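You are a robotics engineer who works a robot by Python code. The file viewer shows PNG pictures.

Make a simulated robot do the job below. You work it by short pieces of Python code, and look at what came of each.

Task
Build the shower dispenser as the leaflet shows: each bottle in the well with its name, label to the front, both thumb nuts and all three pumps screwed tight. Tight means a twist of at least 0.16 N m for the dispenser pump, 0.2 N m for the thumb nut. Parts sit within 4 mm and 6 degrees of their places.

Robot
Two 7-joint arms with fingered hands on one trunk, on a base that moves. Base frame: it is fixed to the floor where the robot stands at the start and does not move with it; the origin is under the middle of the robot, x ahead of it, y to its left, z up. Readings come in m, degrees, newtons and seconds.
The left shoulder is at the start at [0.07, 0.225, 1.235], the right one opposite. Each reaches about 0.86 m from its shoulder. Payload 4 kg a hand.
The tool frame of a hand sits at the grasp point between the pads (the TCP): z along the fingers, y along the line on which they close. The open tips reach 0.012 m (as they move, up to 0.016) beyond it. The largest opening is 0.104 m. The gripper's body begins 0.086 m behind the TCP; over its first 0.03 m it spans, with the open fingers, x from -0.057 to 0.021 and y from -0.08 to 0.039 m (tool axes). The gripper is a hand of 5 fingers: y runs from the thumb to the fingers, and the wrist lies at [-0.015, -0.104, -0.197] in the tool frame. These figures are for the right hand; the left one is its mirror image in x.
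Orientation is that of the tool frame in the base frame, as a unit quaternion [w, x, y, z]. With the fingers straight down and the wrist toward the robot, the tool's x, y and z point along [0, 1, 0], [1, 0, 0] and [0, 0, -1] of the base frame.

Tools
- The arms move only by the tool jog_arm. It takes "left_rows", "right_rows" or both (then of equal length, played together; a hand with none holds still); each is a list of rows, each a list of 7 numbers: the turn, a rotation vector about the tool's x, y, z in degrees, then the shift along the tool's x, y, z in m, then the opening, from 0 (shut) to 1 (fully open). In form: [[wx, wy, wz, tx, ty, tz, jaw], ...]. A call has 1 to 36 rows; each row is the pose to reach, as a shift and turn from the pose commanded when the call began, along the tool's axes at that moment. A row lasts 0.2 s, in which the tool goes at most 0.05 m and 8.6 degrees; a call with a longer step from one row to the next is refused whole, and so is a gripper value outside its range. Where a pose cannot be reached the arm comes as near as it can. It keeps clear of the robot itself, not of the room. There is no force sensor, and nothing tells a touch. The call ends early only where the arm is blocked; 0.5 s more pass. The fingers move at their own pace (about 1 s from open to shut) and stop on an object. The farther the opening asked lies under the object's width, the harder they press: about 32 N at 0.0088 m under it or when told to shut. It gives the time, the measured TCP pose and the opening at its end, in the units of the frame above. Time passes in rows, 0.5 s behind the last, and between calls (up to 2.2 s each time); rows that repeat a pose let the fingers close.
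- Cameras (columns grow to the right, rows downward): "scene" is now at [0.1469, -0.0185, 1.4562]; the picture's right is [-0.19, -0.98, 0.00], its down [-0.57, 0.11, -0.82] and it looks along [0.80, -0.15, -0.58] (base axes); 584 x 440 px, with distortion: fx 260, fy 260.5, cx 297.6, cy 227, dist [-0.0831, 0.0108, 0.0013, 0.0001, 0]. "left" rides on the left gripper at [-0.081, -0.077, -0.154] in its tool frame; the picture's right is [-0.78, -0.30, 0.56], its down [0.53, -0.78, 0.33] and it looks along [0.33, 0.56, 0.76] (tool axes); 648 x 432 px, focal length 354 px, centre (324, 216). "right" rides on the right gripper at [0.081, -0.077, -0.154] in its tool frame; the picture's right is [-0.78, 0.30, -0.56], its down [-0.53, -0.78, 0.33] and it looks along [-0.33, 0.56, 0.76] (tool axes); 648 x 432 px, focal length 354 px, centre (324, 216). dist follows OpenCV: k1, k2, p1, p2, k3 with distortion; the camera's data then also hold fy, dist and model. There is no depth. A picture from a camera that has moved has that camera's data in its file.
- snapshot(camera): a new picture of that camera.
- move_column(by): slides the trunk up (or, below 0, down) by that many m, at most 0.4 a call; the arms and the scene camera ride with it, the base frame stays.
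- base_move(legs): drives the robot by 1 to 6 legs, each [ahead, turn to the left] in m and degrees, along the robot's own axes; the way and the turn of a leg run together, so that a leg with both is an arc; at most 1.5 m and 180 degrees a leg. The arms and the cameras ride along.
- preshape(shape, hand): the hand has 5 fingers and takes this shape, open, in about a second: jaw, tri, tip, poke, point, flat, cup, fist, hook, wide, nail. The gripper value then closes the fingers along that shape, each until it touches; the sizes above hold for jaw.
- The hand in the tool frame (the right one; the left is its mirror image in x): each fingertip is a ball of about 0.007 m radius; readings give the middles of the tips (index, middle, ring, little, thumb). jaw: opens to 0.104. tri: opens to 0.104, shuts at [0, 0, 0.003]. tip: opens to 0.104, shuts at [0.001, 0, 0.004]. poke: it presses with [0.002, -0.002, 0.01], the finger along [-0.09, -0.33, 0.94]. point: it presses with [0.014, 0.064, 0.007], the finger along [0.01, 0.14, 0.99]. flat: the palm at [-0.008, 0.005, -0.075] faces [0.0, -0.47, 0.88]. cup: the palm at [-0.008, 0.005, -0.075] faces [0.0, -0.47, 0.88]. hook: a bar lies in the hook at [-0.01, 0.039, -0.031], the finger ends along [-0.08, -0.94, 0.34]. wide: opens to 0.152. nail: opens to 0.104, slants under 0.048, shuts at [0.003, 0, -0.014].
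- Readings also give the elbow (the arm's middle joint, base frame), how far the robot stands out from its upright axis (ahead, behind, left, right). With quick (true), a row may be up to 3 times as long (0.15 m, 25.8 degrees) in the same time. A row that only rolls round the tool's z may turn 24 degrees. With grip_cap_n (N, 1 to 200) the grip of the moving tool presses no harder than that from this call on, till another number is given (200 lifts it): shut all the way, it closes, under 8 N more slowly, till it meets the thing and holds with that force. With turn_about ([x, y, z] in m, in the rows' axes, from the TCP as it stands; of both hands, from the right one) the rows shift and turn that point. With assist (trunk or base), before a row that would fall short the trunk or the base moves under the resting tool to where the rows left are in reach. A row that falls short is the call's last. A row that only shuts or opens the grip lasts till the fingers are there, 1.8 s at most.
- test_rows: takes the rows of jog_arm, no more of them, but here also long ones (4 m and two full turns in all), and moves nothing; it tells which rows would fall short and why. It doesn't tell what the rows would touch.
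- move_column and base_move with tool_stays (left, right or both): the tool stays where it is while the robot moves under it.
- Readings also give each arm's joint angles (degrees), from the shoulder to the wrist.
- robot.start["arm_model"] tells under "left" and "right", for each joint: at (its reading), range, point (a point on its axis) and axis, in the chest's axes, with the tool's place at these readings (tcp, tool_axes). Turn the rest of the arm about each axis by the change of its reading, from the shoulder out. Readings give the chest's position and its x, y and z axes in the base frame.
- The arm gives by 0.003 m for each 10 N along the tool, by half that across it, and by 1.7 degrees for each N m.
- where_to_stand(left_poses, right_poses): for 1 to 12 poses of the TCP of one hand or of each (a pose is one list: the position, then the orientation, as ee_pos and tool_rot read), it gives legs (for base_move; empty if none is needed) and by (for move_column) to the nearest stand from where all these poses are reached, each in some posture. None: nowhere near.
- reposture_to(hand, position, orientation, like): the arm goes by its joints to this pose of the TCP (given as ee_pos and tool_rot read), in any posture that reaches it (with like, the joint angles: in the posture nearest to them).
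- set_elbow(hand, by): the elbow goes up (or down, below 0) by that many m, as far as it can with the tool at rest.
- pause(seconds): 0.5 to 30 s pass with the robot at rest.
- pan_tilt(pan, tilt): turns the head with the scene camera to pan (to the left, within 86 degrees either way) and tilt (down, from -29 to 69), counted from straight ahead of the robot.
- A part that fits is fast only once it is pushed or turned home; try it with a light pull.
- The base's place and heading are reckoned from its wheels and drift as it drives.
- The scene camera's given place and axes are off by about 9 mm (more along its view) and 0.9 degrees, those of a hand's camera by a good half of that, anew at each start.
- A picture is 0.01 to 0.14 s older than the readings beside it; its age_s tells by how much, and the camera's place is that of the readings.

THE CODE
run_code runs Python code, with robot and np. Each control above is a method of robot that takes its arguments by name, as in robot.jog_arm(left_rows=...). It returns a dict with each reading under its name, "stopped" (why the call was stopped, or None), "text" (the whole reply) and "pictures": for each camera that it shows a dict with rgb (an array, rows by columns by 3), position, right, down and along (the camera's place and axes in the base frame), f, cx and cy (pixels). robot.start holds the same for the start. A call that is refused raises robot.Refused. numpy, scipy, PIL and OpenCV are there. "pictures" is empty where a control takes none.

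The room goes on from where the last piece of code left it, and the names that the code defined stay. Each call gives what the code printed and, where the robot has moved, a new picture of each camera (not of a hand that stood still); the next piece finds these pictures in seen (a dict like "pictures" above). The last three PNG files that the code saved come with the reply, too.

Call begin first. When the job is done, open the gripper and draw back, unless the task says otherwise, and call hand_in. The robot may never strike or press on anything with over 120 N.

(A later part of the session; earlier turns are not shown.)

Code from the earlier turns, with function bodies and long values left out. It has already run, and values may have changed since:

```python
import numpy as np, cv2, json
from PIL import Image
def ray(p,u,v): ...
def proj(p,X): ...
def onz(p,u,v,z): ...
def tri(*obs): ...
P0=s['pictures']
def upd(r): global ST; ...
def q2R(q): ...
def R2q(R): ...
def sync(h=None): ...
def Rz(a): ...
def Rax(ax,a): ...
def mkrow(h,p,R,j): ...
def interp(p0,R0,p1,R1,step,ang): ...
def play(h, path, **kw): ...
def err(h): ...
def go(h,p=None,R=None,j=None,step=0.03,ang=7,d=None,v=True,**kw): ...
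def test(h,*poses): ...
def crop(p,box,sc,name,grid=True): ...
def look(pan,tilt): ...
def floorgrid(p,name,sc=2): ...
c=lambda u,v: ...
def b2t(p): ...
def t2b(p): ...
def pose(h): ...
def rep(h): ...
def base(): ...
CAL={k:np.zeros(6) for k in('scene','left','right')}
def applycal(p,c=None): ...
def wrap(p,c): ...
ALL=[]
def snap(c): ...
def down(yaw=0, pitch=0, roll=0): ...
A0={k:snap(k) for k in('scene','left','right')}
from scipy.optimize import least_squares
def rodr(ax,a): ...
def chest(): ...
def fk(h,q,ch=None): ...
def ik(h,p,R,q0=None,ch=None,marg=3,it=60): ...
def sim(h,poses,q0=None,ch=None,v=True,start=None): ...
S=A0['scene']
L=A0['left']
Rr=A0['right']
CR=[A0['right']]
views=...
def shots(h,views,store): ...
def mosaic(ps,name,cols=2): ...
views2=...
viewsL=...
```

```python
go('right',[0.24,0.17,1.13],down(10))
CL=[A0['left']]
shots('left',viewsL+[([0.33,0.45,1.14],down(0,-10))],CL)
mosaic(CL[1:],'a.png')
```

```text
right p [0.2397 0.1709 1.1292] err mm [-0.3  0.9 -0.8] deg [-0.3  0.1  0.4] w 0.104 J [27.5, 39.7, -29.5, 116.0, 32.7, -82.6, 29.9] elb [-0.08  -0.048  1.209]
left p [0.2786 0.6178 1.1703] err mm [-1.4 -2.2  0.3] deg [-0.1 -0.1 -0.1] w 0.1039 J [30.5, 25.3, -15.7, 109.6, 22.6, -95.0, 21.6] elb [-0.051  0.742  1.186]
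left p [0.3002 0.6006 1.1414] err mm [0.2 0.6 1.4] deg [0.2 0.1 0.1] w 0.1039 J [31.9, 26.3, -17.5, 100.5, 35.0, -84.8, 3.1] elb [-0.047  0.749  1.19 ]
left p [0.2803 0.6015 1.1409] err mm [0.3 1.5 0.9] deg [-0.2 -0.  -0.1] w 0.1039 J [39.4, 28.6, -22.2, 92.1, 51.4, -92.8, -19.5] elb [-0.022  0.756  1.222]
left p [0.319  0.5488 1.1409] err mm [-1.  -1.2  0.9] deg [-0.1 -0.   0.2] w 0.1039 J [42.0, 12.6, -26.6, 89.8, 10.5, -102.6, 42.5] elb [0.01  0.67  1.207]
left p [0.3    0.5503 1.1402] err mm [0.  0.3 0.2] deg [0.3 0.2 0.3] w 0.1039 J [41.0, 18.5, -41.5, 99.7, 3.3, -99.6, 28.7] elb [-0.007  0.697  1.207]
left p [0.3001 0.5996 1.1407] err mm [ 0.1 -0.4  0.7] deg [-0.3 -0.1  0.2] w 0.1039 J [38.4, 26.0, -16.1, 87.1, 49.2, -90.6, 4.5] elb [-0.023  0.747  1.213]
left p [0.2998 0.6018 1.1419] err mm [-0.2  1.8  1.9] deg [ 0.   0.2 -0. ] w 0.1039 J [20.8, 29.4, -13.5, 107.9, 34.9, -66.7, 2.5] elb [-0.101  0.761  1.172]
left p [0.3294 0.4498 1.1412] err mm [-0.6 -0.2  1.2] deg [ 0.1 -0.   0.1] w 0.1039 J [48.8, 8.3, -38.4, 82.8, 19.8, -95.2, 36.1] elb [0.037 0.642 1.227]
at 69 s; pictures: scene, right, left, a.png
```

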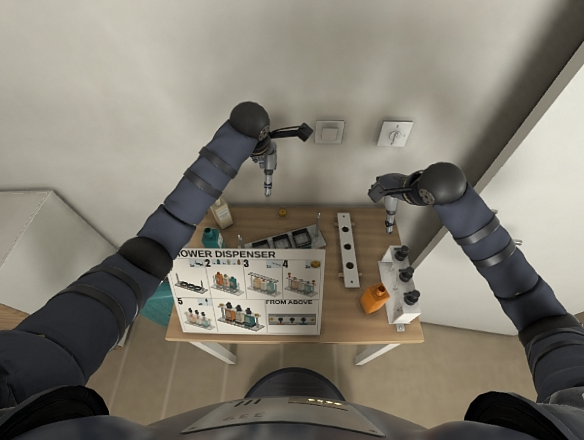

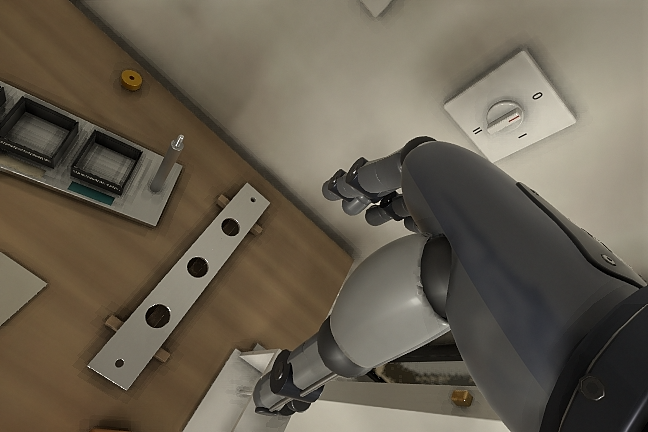

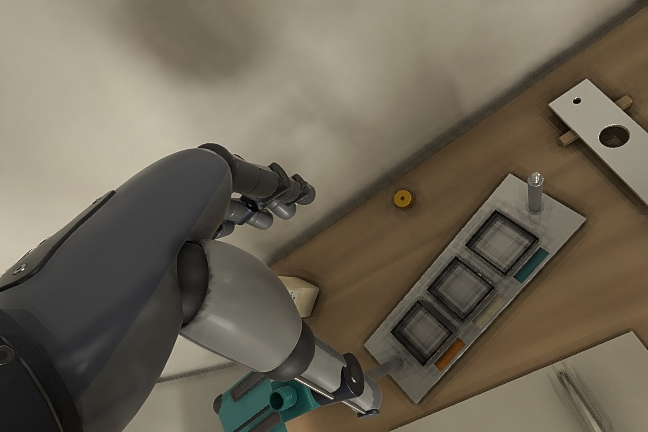

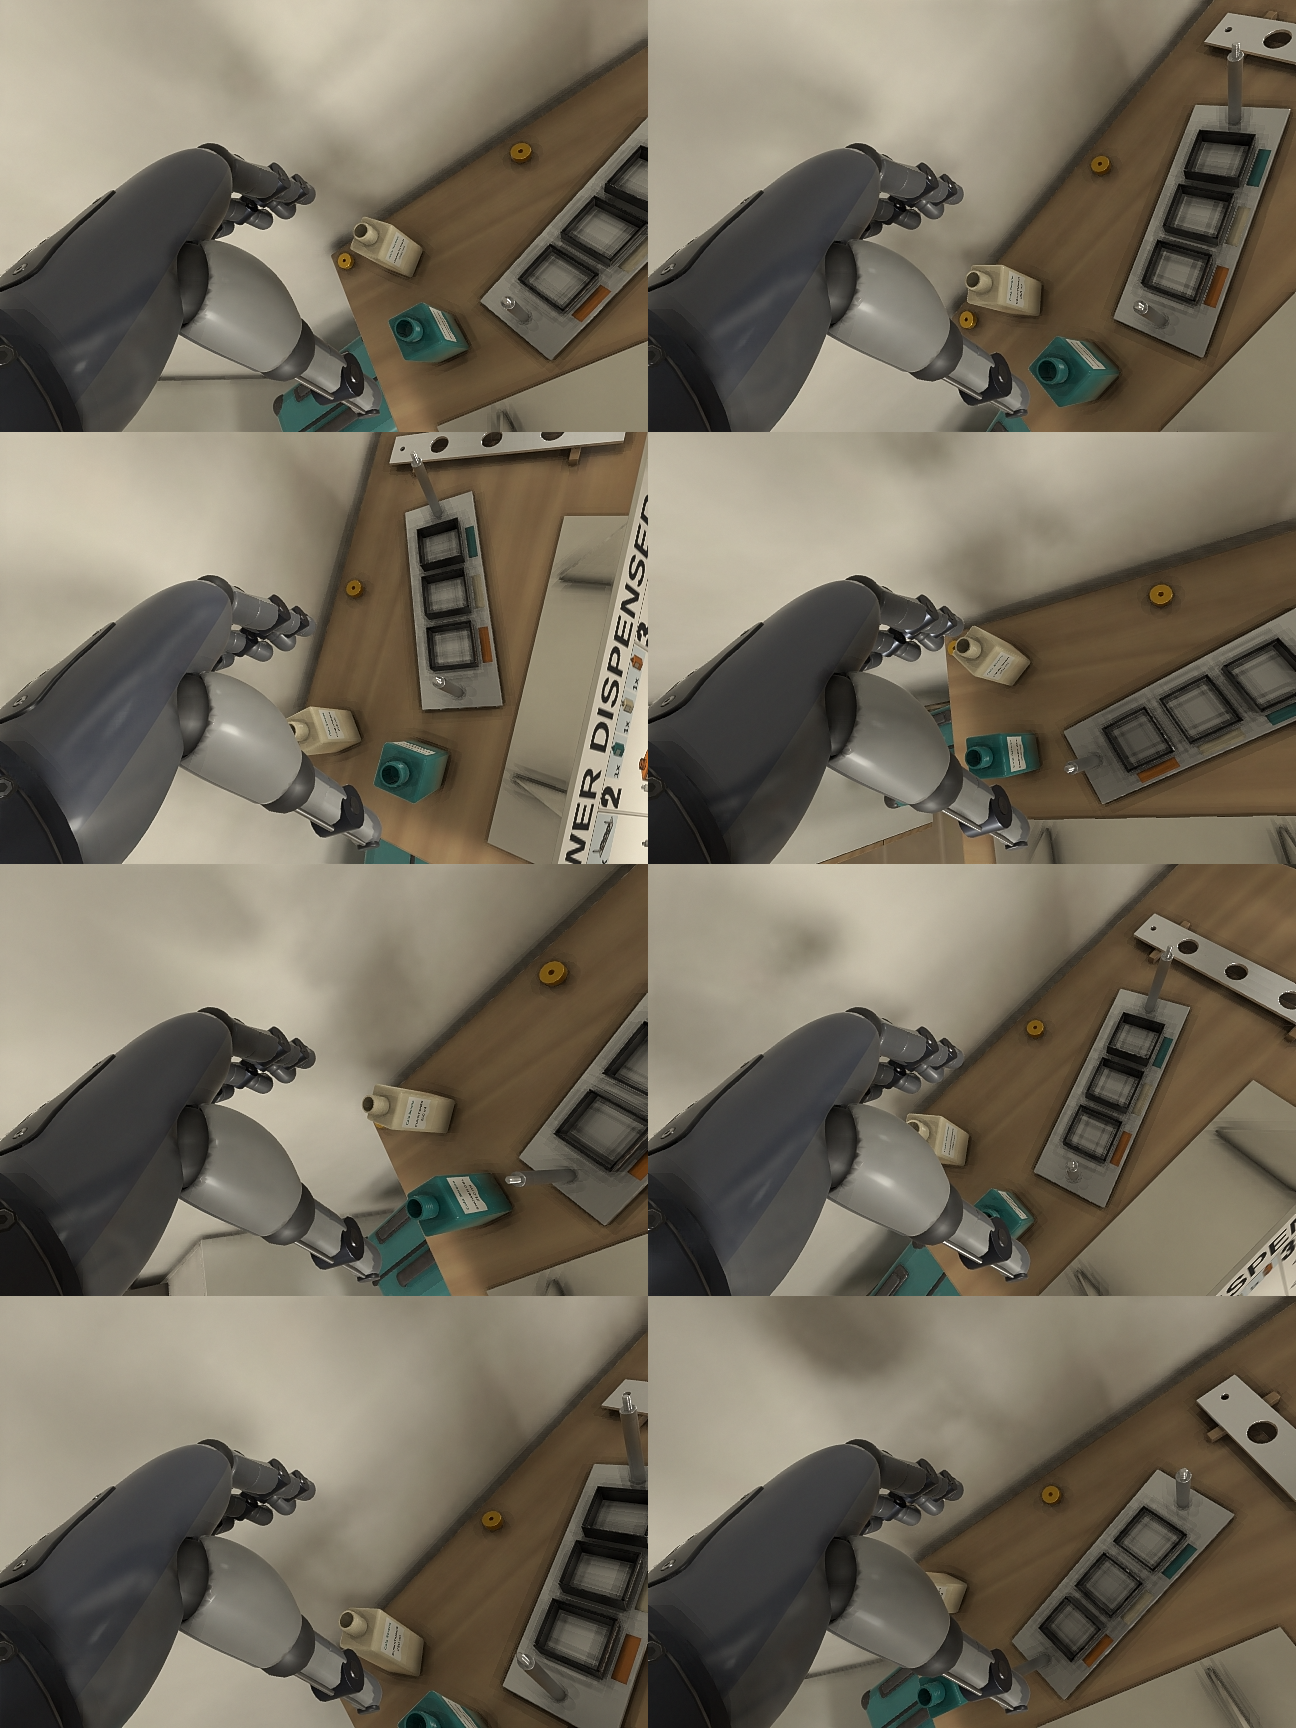

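```python
obsR=[dict(n1=(175,83),hs1=(289,175),h1=(278,199),h2=(261,233),h3=(242,274),hs2=(224,311),pFR=(222,206),o=(519,68)),
dict(n1=(118,82),hs1=(254,185),h1=(239,213),h2=(217,255),h3=(191,303),hs2=(168,348),pFR=(173,222),sC=(88,290),o=(507,63)),
dict(n1=(106,109),hs1=(254,216),h1=(237,250),h2=(214,297),h3=(186,355),hs2=(160,410),pFR=(165,263),sC=(70,348),o=(538,98)),
dict(n1=(184,119),hs1=(282,247),h1=(257,273),h2=(220,311),h3=(175,360),hs2=(131,405),pFR=(187,264),sC=(76,315),o=(587,190),dot=(420,49)),
dict(n1=(255,135),hs1=(306,270),h1=(275,285),h2=(230,307),h3=(175,335),hs2=(120,362),pFR=(217,254),sC=(108,264),pFL=(52,71),dot=(477,104)),
dict(n1=(133,186),hs1=(240,303),h1=(217,331),h2=(179,374),pFR=(141,327),dot=(353,97)),
dict(n1=(57,201),hs1=(219,297),h1=(205,334),h2=(185,392),pFR=(126,361),dot=(310,71)),
dict(n1=(24,157),hs1=(231,208),h1=(229,247),h2=(229,301),h3=(228,362),hs2=(227,416),pFR=(168,294),pBR=(147,219),sC=(122,406),o=(491,26)),
dict(n1=(69,125),hs1=(267,178),h1=(264,218),h2=(262,272),h3=(259,330),pFR=(206,261),pBR=(186,188),sC=(163,364)),
dict(n1=(101,57),hs1=(222,220),h1=(197,251),h2=(159,297),h3=(111,355),hs2=(63,414),pFR=(116,247),pBR=(151,175),dot=(420,59)),
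dict(n1=(251,133),hs1=(356,247),h1=(332,277),h2=(298,317),hs2=(224,408),pFR=(266,274),pFL=(41,176),pBL=(88,118),sC=(174,328),dot=(470,17)),
dict(n1=(297,69),hs1=(326,233),h1=(287,245),h2=(233,261),h3=(170,280),hs2=(112,297),pFR=(229,201),pBR=(286,165),sC=(113,195),dot=(574,75)),
dict(n1=(207,73),hs1=(318,237),h1=(286,269),h2=(239,314),h3=(184,370),hs2=(132,423),pFR=(202,256),sC=(71,316))]
obsL=[dict(n1=(515,122),n2=(353,226),pFL=(538,300),pBL=(477,254),pBR=(629,87)),
dict(n1=(521,151),n2=(345,260),pFL=(551,360),pBL=(481,299)),
dict(n1=(452,163),n2=(318,319),pFL=(556,358),pBL=(466,317),pBR=(547,105),pFR=(642,110),hs1=(580,29),h1=(629,38)),
dict(n1=(353,156),pFL=(502,274),pBL=(423,278),pBR=(405,80),pFR=(472,59),hs1=(402,17),h1=(439,12),sC=(564,84)),
dict(n1=(513,162),pFL=(456,371),pBL=(416,298)),
dict(n1=(551,108),pFL=(607,360),pBL=(520,292)),
dict(n1=(387,164),pFL=(456,341),pBL=(386,306),pBR=(472,125),pFR=(542,141),hs1=(505,65),h1=(540,82),h2=(588,108),sC=(606,216)),
dict(n1=(491,222),pBL=(504,398),pBR=(593,168)),
dict(n1=(403,198),pFL=(417,403),pBL=(364,345),pBR=(510,173),pFR=(586,219),hs1=(577,101),h1=(614,136),sC=(633,331))]
from scipy import ndimage as ndi
def gray(p): return p['rgb'].astype(np.float32).mean(2)
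def patch(g,u,v,r,up=4):
    xs=u+np.arange(-r*up,r*up+1)/up; ys=v+np.arange(-r*up,r*up+1)/up
    X,Y=np.meshgrid(xs,ys); return ndi.map_coordinates(g,[Y-0.5,X-0.5],order=1,mode='nearest'),X,Y
def blob(p,u,v,r,chan=None):
    g=gray(p) if chan is None else p['rgb'][...,chan].astype(np.float32)
    P,X,Y=patch(g,u,v,r); d=np.hypot(X-u,Y-v)
    lo=np.percentile(P[d<max(2,r*0.4)],10 if r<7 else 50); hi=np.percentile(P[d<=r],80)
    lab,n=ndi.label((P<(lo+hi)/2)&(d<=r))
    w=[((lab==i)&(d<max(2,r*0.4))).sum() for i in range(1,n+1)]
    m=ndi.binary_fill_holes(lab==1+int(np.argmax(w)))
    return X[m].mean(),Y[m].mean()
def corner(p,u,v,w=4):
    g=p['rgb'][...,2].astype(np.float32)
    c=cv2.cornerSubPix(g,np.array([[[u-0.5,v-0.5]]],np.float32),(w,w),(-1,-1),(3,40,0.01))[0,0]+0.5
    return tuple(c)
def refine(p,n,u,v):
    if n in('n1','n2'): return blob(p,u,v,5,0)
    if n in('hs1','hs2'): return blob(p,u,v,8)
    if n in('h1','h2','h3'): return blob(p,u,v,17)
    if n=='dot': return blob(p,u,v,4)
    if n=='o': return (u+.3,v+.3)
    return corner(p,u,v)
OB=[]
for ps,ob in((CR,obsR),(CL,obsL)):
    for p,o in zip(ps,ob):
        for n,(u,v) in o.items():
            a,b=refine(p,n,u,v)
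            if np.hypot(a-u,b-v)>2.5: print('big',p['id'],n,u,v,a,b); a,b=u+.3,v+.3
            OB.append((p,n,a,b))
def BA(OB,cams,fix=None,pernoise=True,sig=0.4):
    names=sorted({o[1] for o in OB}); ids=sorted({o[0]['id'] for o in OB}); P={o[0]['id']:o[0] for o in OB}
    X0=np.array([tri(*[(p,u,v) for p,n,u,v in OB if n==k])[0] for k in names])
    nc=len(cams);nn=len(names)
    by={i:[(names.index(n),u,v) for p,n,u,v in OB if p['id']==i] for i in ids}
    def res(x,full=False):
        c={k:x[6*i:6*i+6] for i,k in enumerate(cams)}; X=x[6*nc:6*nc+3*nn].reshape(-1,3); E=x[6*nc+3*nn:].reshape(-1,6); out=[]
        for j,i in enumerate(ids):
            p=dict(P[i]); applycal(p,c.get(p['cam'],CAL[p['cam']])+E[j]); a=np.array(by[i])
            out.append(((proj(p,X[a[:,0].astype(int)])-a[:,1:])/sig).ravel())
        if full: return out
        pri=[np.r_[c[k][:3]/0.015,c[k][3:]/0.008] for k in cams]
        return np.concatenate(out+pri+[(E/np.array([.0015]*3+[.0006]*3)).ravel()])
    x0=np.r_[np.concatenate([CAL[k] for k in cams]),X0.ravel(),np.zeros(6*len(ids))]
    s_=least_squares(res,x0,loss='soft_l1',x_scale=0.001)
    cov=np.linalg.inv(s_.jac.T@s_.jac); sd=np.sqrt(np.diag(cov))
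    x=s_.x
    for i,k in enumerate(cams): print(k,'deg',np.degrees(x[6*i:6*i+3]).round(2),'mm',(x[6*i+3:6*i+6]*1000).round(1),'sd',np.degrees(sd[6*i:6*i+3]).round(2),(sd[6*i+3:6*i+6]*1000).round(1))
    o=res(x,True); print('rms px',np.sqrt(np.mean(np.concatenate(o)**2))*sig)
    E=x[6*nc+3*nn:].reshape(-1,6); print('pose noise',np.degrees(E[:,:3].std()),E[:,3:].std()*1000)
    PT={n:x[6*nc+3*i:6*nc+3*i+3] for i,n in enumerate(names)}
    for i,n in enumerate(names): print(n,PT[n],(sd[6*nc+3*i:6*nc+3*i+3]*1000).round(1))
    return {k:x[6*i:6*i+6] for i,k in enumerate(cams)},PT
cal,PT=BA(OB,['left','right'])
```

```text
big 6 pFR 217 254 214.3186 255.21278
big 7 pFR 141 327 137.30717 327.55826
big 10 sC 163 364 163.93318 361.60275
big 12 pFR 266 274 262.9099 275.147
big 13 pFR 229 201 226.45908 202.79697
big 19 pFL 607 360 604.74335 361.95627
big 20 pFL 456 341 456.0033 344.04694
big 20 pFR 542 141 542.6076 143.59792
left deg [0.34 0.17 0.16] mm [0.6 2.8 0. ] sd [0.18 0.19 0.15] [1.8 1.9 1.6]
right deg [-0.05  0.44  0.19] mm [2.1 3.6 0.5] sd [0.13 0.14 0.15] [1.2 1.2 1.4]
rms px 0.5645773389997902
pose noise 0.10063831413004624 0.3450053499512408
dot [0.5117 0.2855 1.1329] [1.5 1.1 1.3]
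h1 [0.3893 0.1966 0.8179] [0.9 0.8 1.6]
h2 [0.3147 0.1953 0.8175] [0.8 0.8 1.6]
h3 [0.24   0.1938 0.8171] [0.8 0.9 1.7]
hs1 [0.4493 0.1975 0.8181] [1.  0.9 1.7]
hs2 [0.1804 0.1927 0.8171] [0.8 0.9 1.6]
n1 [0.4692 0.4368 0.814 ] [1.  0.9 1.6]
n2 [0.4716 0.754  0.8131] [ 6.   4.3 10.3]
o [0.5135 0.0867 1.1806] [2.2 1.8 1.5]
pBL [0.3142 0.5944 0.8069] [1.1 1.2 2. ]
pBR [0.4188 0.3036 0.809 ] [0.9 0.8 1.7]
pFL [0.2204 0.5599 0.8073] [1.  1.2 1.8]
pFR [0.3255 0.27   0.8096] [0.8 0.8 1.5]
sC [0.2049 0.3046 0.8016] [0.8 0.9 1.6]
at 69 s; pictures: none, as the robot has not moved
```

```python
CAL.update(cal)
for p in ALL: applycal(p)
from PIL import ImageDraw
def plane(p,o,ex,ey,a,b,res=0.00025,tick=0.01,name=None,lab=True):
    # image right = ex (range a), image up = ey (range b)
    us=np.arange(a[0],a[1],res)+res/2; vs=np.arange(b[1],b[0],-res)-res/2
    U,V=np.meshgrid(us,vs); X=np.array(o,float)+U.reshape(-1,1)*np.array(ex,float)+V.reshape(-1,1)*np.array(ey,float)
    uv=(proj(p,X)-0.5).astype(np.float32).reshape(len(vs),len(us),2)
    im=cv2.remap(p['rgb'],uv[...,0],uv[...,1],cv2.INTER_CUBIC)
    im=Image.fromarray((255*(im/255.)**0.7).astype(np.uint8)); d=ImageDraw.Draw(im)
    if tick:
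        for u in np.arange(np.ceil(a[0]/tick),a[1]/tick)*tick:
            for v in np.arange(np.ceil(b[0]/tick),b[1]/tick)*tick:
                x,y=(u-a[0])/res,(b[1]-v)/res; k=2 if(abs(u)>1e-6 or abs(v)>1e-6) else 6
                d.line([x-k,y,x+k,y],fill=(255,0,0)); d.line([x,y-k,x,y+k],fill=(255,0,0))
        if lab:
            for u in np.arange(np.ceil(a[0]/tick),a[1]/tick)*tick: d.text(((u-a[0])/res-8,0),'%d'%round(u*1000),fill=(255,255,0))
            for v in np.arange(np.ceil(b[0]/tick),b[1]/tick)*tick: d.text((0,(b[1]-v)/res-5),'%d'%round(v*1000),fill=(255,255,0))
    if name: im.save(name)
    return im
def top(p,c,ra,rb=None,yaw=0,**kw):
    rb=rb or ra; R=Rz(yaw); return plane(p,c,-R[:,1],R[:,0],(-ra,ra),(-rb,rb),**kw)
def tile(ims,name,cols=2):
    w=max(i.size[0] for i in ims);h=max(i.size[1] for i in ims); rows=(len(ims)+cols-1)//cols
    o=Image.new('RGB',(w*cols,h*rows))
    for k,i in enumerate(ims): o.paste(i,((k%cols)*w,(k//cols)*h))
    o.save(name)
pc=np.mean([PT[k] for k in('pFL','pFR','pBL','pBR')],0); print(pc)
tile([top(p,[pc[0],pc[1],0.828],0.17,0.065,yaw=20,res=0.0003) for p in(CL[8],CL[3],CR[10])],'a.png',1)
tile([crop(CR[3],(0,80,240,280),4,None),crop(CR[10],(0,0,160,130),6,None)],'b.png',1)
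```

```text
[0.3197 0.432  0.8082]
at 69 s; pictures: a.png, b.png
```

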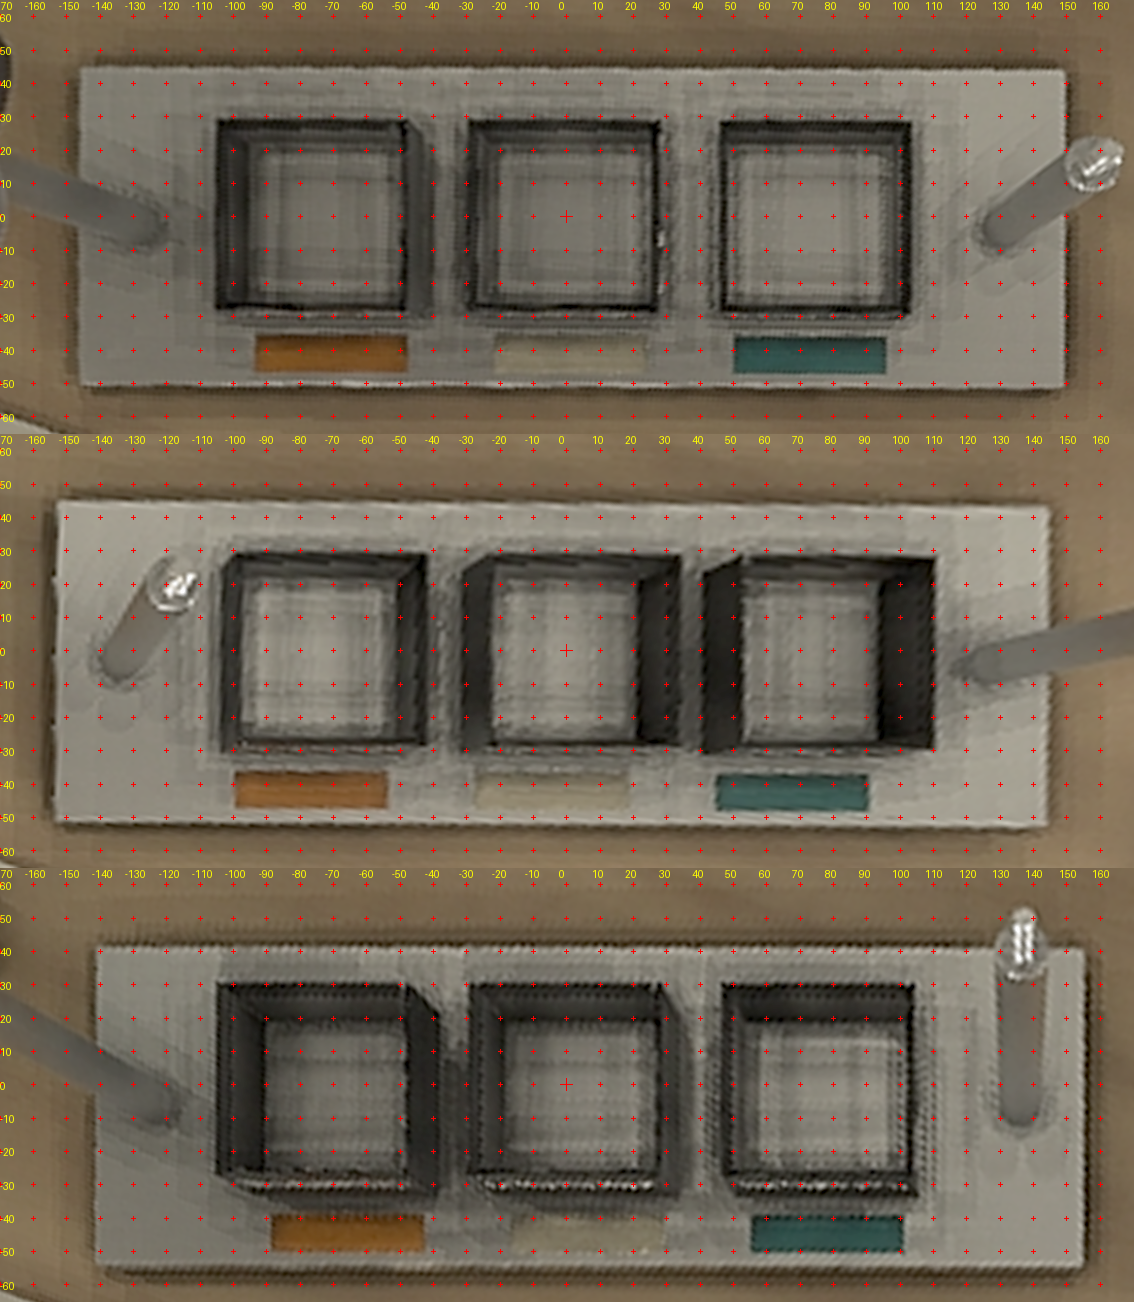

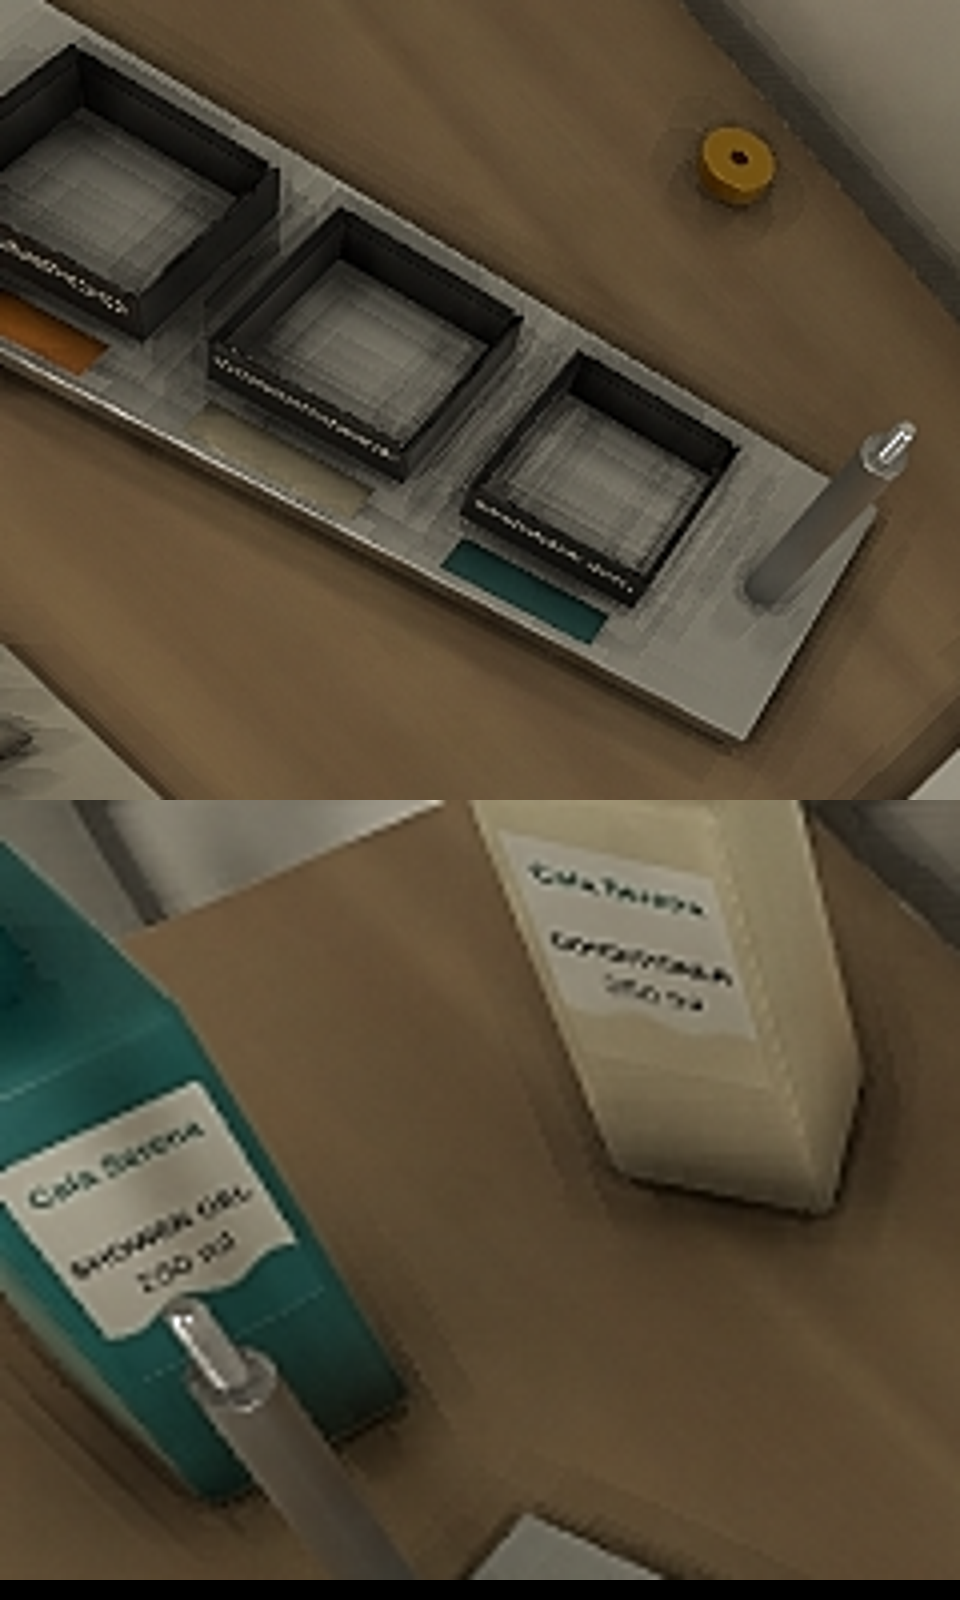

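```python
bm=tri(*[(CL[i],*blob(CL[i],u,v,9,0)) for i,u,v in[(0,371,188),(1,360,230),(2,326,279),(4,316,214),(5,368,240),(7,346,322)]]); print('beige',bm)
tm=tri(*[(CL[i],u,v) for i,u,v in[(0,410,269),(1,403,327),(2,400,368),(3,390,341),(4,324,328),(5,414,349),(8,277,400)]]); print('teal',tm)
pr_=tri((CR[3],226,186),(CR[7],168,223),(CR[9],186,177),(CR[12],246,179),(CR[6],158,253),(CL[2],590,44),(CL[3],414,20),(CL[6],522,83)); print('stud R',pr_)
pl_=tri((CR[10],30,84),(CL[1],504,298),(CL[2],491,304),(CL[3],436,247),(CL[4],418,336),(CL[5],508,316),(CL[7],522,360)); print('stud L',pl_)
print('leafTR',tri((A0['right'],199,220),(CR[1],66,272),(CR[4],77,178),(CR[10],65,367)))
ims=[top(CL[i],[bm[0][0],bm[0][1],0.915],0.06,res=0.0003) for i in(1,2,7)]+[top(CL[i],[tm[0][0],tm[0][1],0.915],0.06,res=0.0003) for i in(1,2,3)]
ims+=[top(CL[i],[bm[0][0],bm[0][1],0.80],0.06,res=0.0003) for i in(1,2,7)]+[top(CL[i],[tm[0][0],tm[0][1],0.80],0.06,res=0.0003) for i in(1,2,3)]
tile(ims,'a.png',3)
```

```text
beige (array([0.4248, 0.6613, 0.9455]), array([0.0016, 0.0005, 0.0006, 0.0016, 0.0016, 0.0007]))
teal (array([0.2917, 0.6598, 0.9498]), array([0.0033, 0.002 , 0.0016, 0.0029, 0.002 , 0.0026, 0.0033]))
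stud R (array([0.3629, 0.307 , 0.9517]), array([0.0022, 0.0022, 0.0009, 0.0015, 0.0006, 0.001 , 0.0028, 0.0031]))
stud L (array([0.2739, 0.5571, 0.9491]), array([0.0006, 0.0014, 0.0016, 0.0024, 0.0007, 0.0017, 0.0008]))
leafTR (array([0.1647, 0.3055, 1.0617]), array([0.0014, 0.001 , 0.001 , 0.0013]))
at 69 s; pictures: a.png
```

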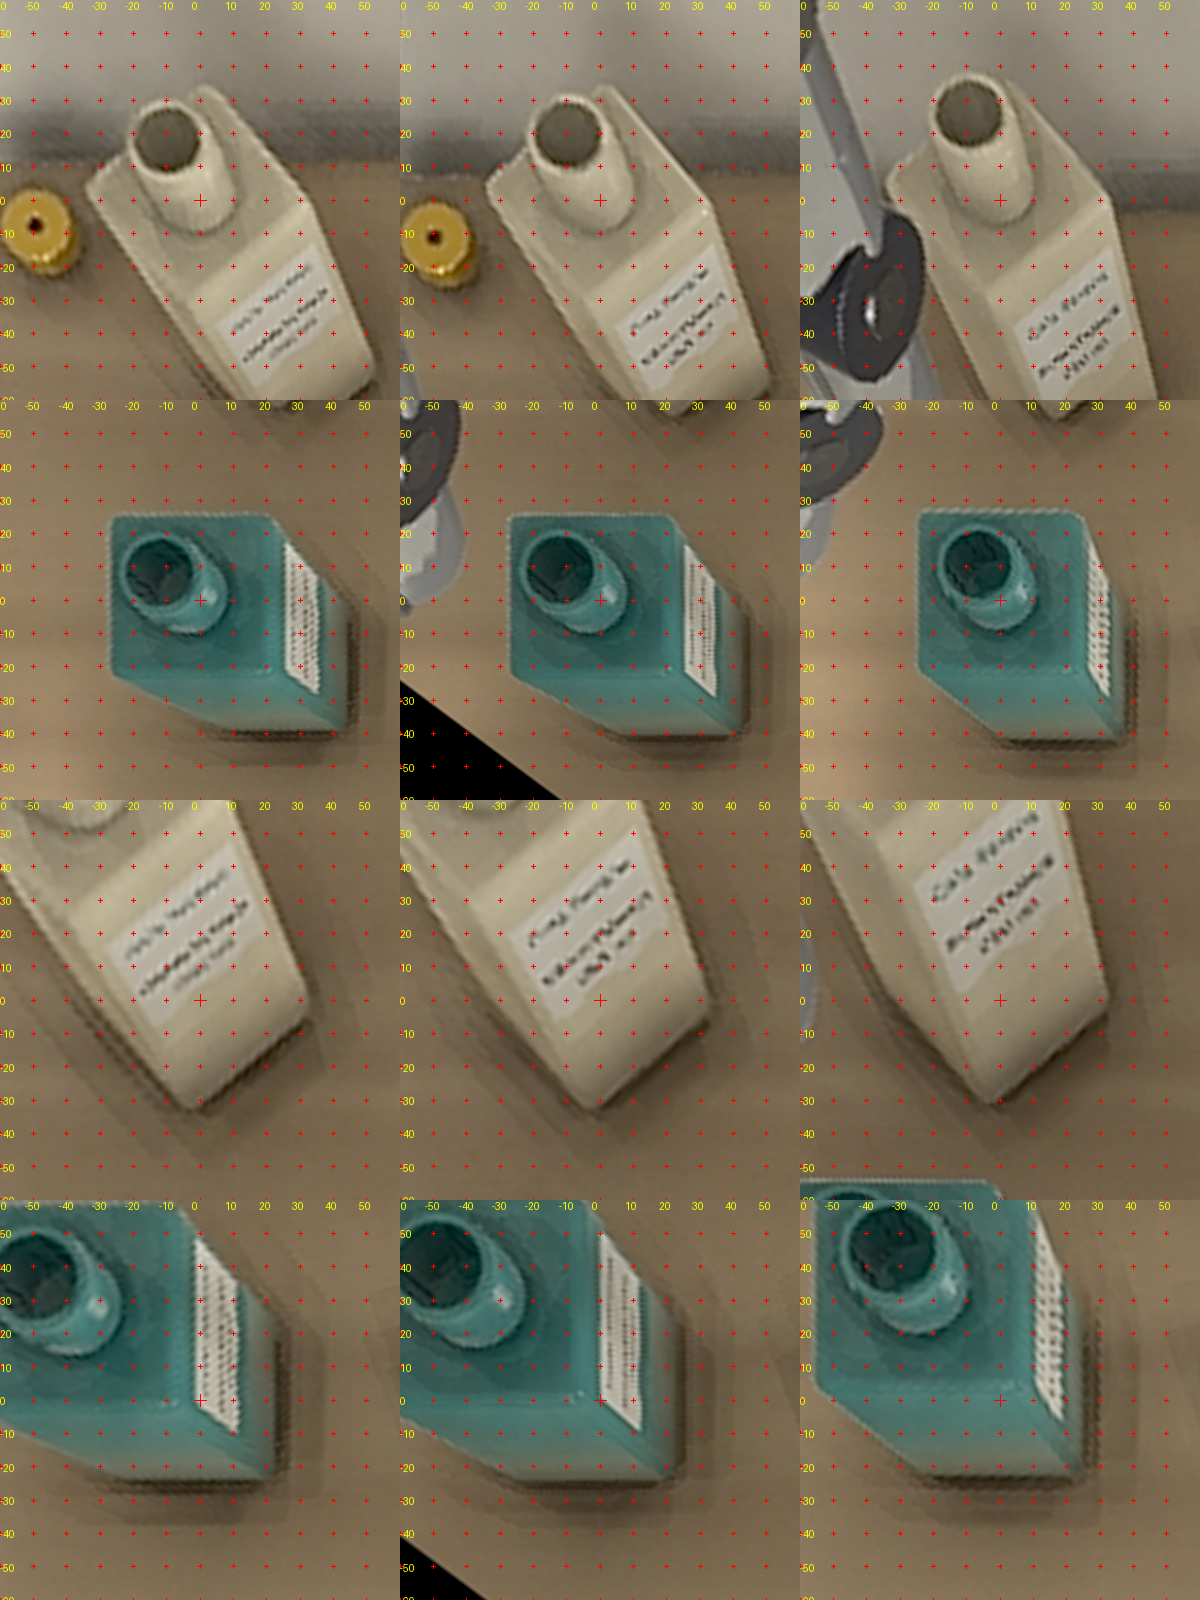

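```python
V=[([0.14,0.17,1.10],down(0)),([0.12,0.13,1.08],down(30)),([0.12,0.12,1.08],down(70)),([0.12,0.16,1.10],down(110,0)),([0.10,0.2,1.13],down(130,25))]
o=sim('right',V)
test('right',*V);
```

```text
[0.14 0.17 1.1 ] q [ 10.  44. -29. 134.  19. -87.  47.] e 0.0000 elb [-0.16 -0.07  1.2 ] wr [0.04 0.16 1.3 ]
[0.12 0.13 1.08] q [  1.  65. -24. 129.  46. -54.  19.] e 0.0000 elb [-0.19 -0.14  1.29] wr [0.04 0.06 1.28]
[0.12 0.12 1.08] q [ 15.  67. -31. 115.  88. -57. -43.] e 0.0001 elb [-0.16 -0.15  1.31] wr [0.1  0.02 1.28]
[0.12 0.16 1.1 ] q [ 33.  53. -40. 105.  96. -86. -73.] e 0.0000 elb [-0.09 -0.1   1.27] wr [0.17 0.07 1.3 ]
[0.1  0.2  1.13] q [  37.   43.  -40.   90.  116. -103.  -90.] e 0.0000 elb [-0.05 -0.06  1.24] wr [0.23 0.07 1.26]
every row is in reach
right fingertips at the last pose, as now bent (base frame): [[0.631, 0.063, 1.151], [0.648, 0.062, 1.15], [0.665, 0.057, 1.154], [0.678, 0.045, 1.17], [0.619, -0.043, 1.102]]
at 69 s; pictures: scene
```

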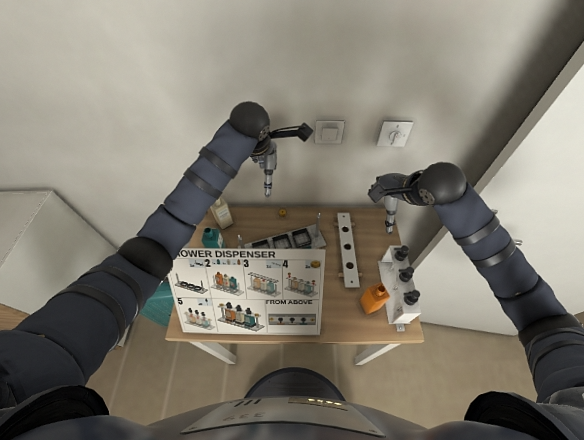

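```python
CP=[]
shots('right',V,CP)
mosaic(CP,'a.png')
```

```text
right p [0.1404 0.1706 1.098 ] err mm [ 0.4  0.6 -2. ] deg [ 0.   0.1 -0. ] w 0.104 J [10.5, 44.4, -29.4, 133.5, 19.0, -86.6, 47.8] elb [-0.153 -0.071  1.201]
right p [0.1196 0.1303 1.0788] err mm [-0.4  0.3 -1.2] deg [-0.2  0.   0.2] w 0.104 J [1.9, 65.8, -24.5, 128.9, 46.0, -53.9, 19.0] elb [-0.194 -0.144  1.294]
right p [0.1194 0.1196 1.079 ] err mm [-0.6 -0.4 -1. ] deg [-0.1 -0.3  0.1] w 0.104 J [14.4, 67.8, -31.4, 115.0, 88.1, -56.2, -43.2] elb [-0.165 -0.148  1.31 ]
right p [0.1204 0.1604 1.0973] err mm [ 0.4  0.4 -2.7] deg [ 0.1 -0.2 -0.1] w 0.104 J [32.5, 53.2, -39.3, 105.1, 95.9, -85.9, -73.1] elb [-0.093 -0.098  1.269]
right p [0.1014 0.2011 1.1292] err mm [ 1.4  1.1 -0.8] deg [ 0.2 -0.3  0. ] w 0.104 J [36.2, 42.7, -39.2, 89.9, 116.0, -103.2, -90.2] elb [-0.056 -0.06   1.242]
at 78 s; pictures: scene, right, a.png
```

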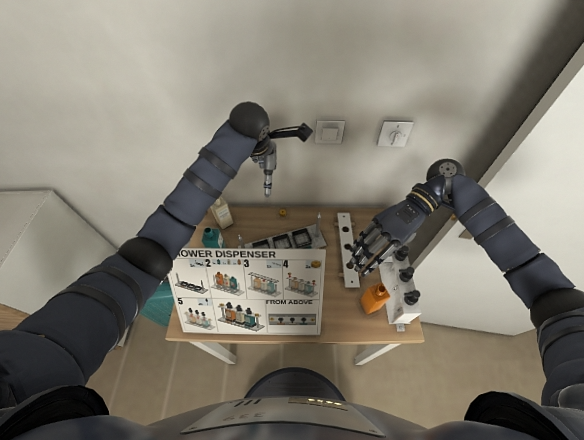

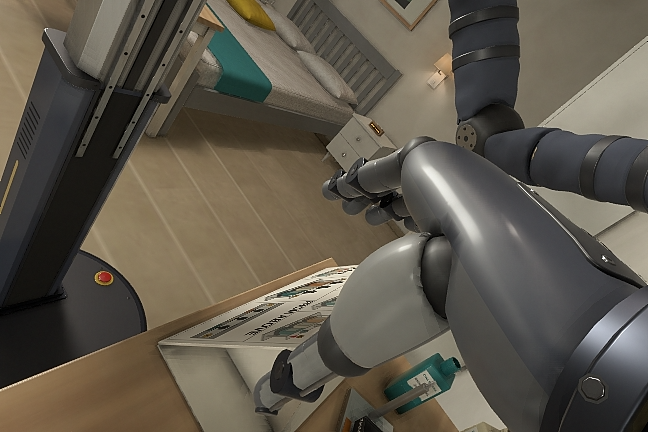

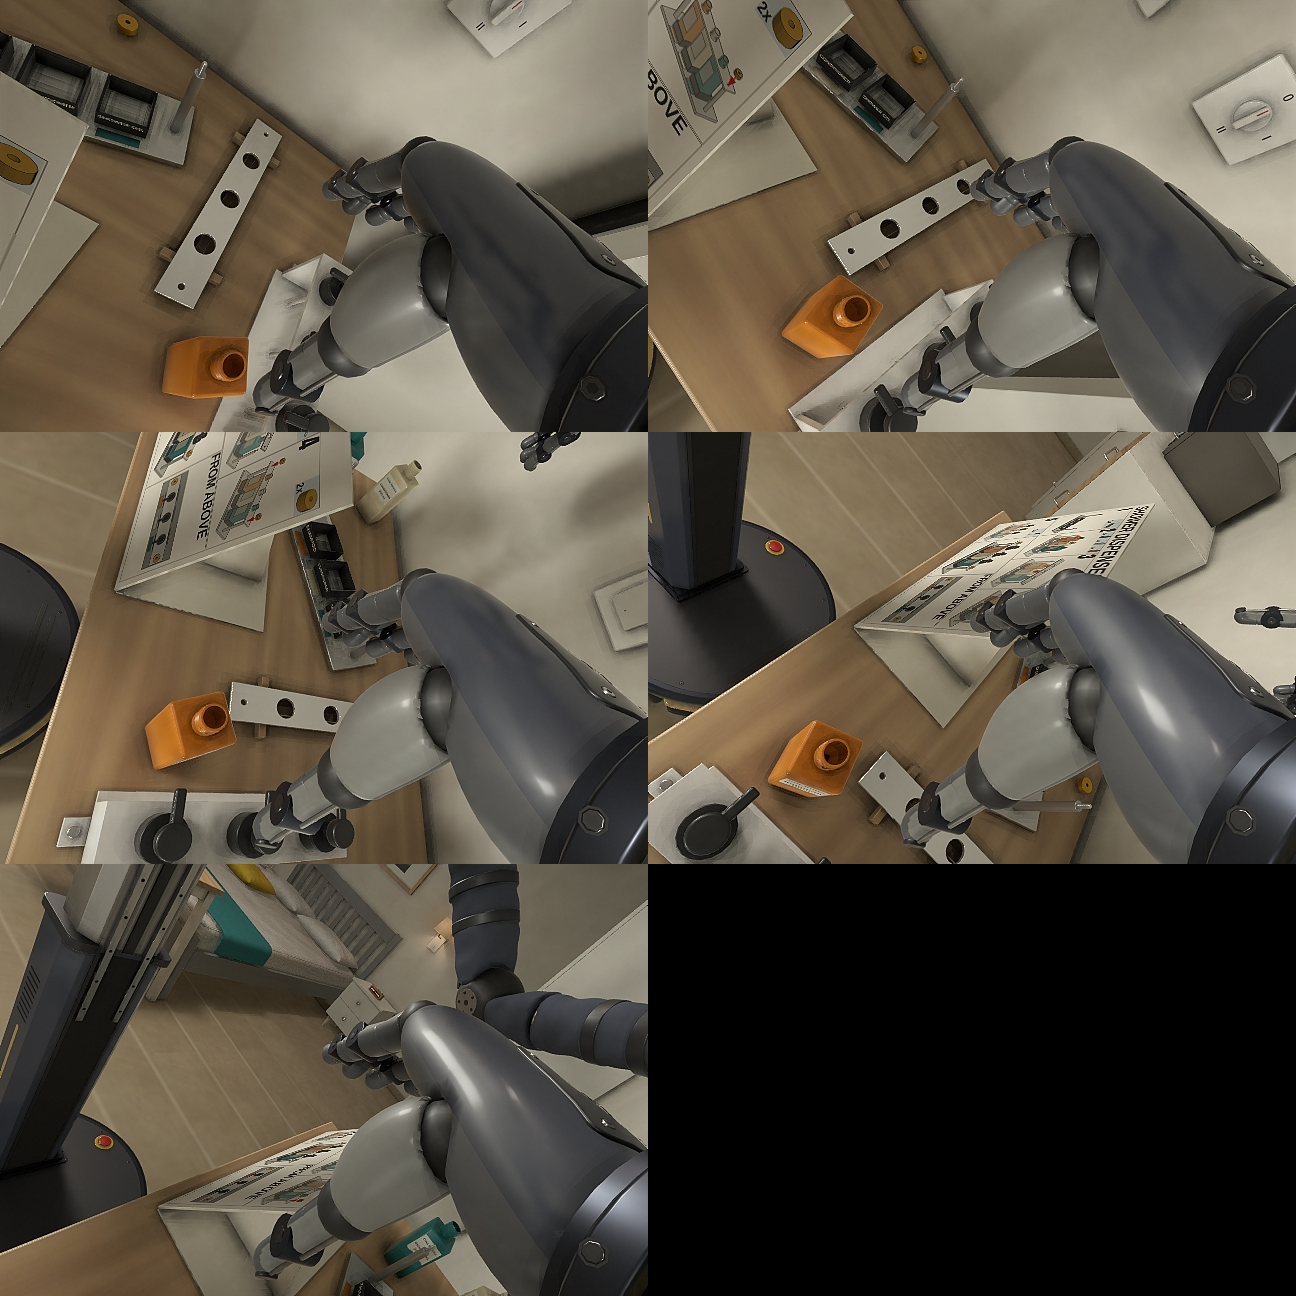

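```python
print('base',base())
print('mast foot front-right',tri((CP[3],30,167),(CP[4],0,312)),'front-left',tri((CP[3],96,136),(CP[4],66,295)))
print('estop',tri((CP[3],126,114),(CP[4],104,277)))
om=tri((CP[0],232,364),(CP[1],206,309),(CP[2],215,284),(CP[3],187,320)); print('orange',om)
print('leaf BR',tri((CP[2],115,158),(CP[3],206,194),(CP[4],159,344)),onz(CP[2],115,158,0.8))
print('leaf TL',tri((CP[3],506,72),(A0['left'],374,398)))
print('table front edge',onz(CP[2],70,250,0.8),onz(CP[2],130,48,0.8),onz(CP[3],354,79,0.8),onz(CP[4],0,388,0.8))
print('table right edge',onz(CR[7],337,200,0.8),onz(CR[7],343,280,0.8), 'back',onz(CR[7],0,128,0.8))
S=A0['scene']; print('legs feet',onz(S,231,364,0),onz(S,358,364,0))
tile([top(p,[om[0][0],om[0][1],0.919],0.05,res=0.0003) for p in CP[:4]]+[top(p,[om[0][0],om[0][1],0.80],0.05,res=0.0003) for p in CP[:4]],'a.png',4)
tile([crop(CP[0],(0,20,220,180),4,None),crop(CP[1],(140,20,320,180),4,None)],'b.png',2)
crop(P0['right'],(110,0,450,250),3.5,'c.png')
```

```text
base (np.float64(-0.28917229301060465), np.float64(0.38127861853897466), np.float64(0.4000000000000057))
mast foot front-right (array([-0.1782,  0.2167,  0.627 ]), array([0.016, 0.016])) front-left (array([-0.3795,  0.4934,  0.1939]), array([0.0045, 0.0045]))
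estop (array([-0.3988,  0.5992,  0.2104]), array([0.0021, 0.0021]))
orange (array([0.1076, 0.1397, 0.9414]), array([0.0012, 0.001 , 0.0004, 0.0008]))
leaf BR (array([0.0124, 0.3084, 0.7934]), array([0.0008, 0.0012, 0.0013])) [0.0129 0.3041 0.8   ]
leaf TL (array([0.1605, 0.7109, 1.0636]), array([0.0042, 0.0042]))
table front edge [-0.0022  0.187   0.8   ] [-0.0062  0.4723  0.8   ] [-0.0133  0.7638  0.8   ] [-0.0067  0.1567  0.8   ]
table right edge [ 0.5112 -0.0155  0.8   ] [ 0.359  -0.0132  0.8   ] back [0.5071 0.4655 0.8   ]
legs feet [0.0287 0.7605 0.    ] [0.0351 0.0381 0.    ]
at 78 s; pictures: a.png, b.png, c.png
```

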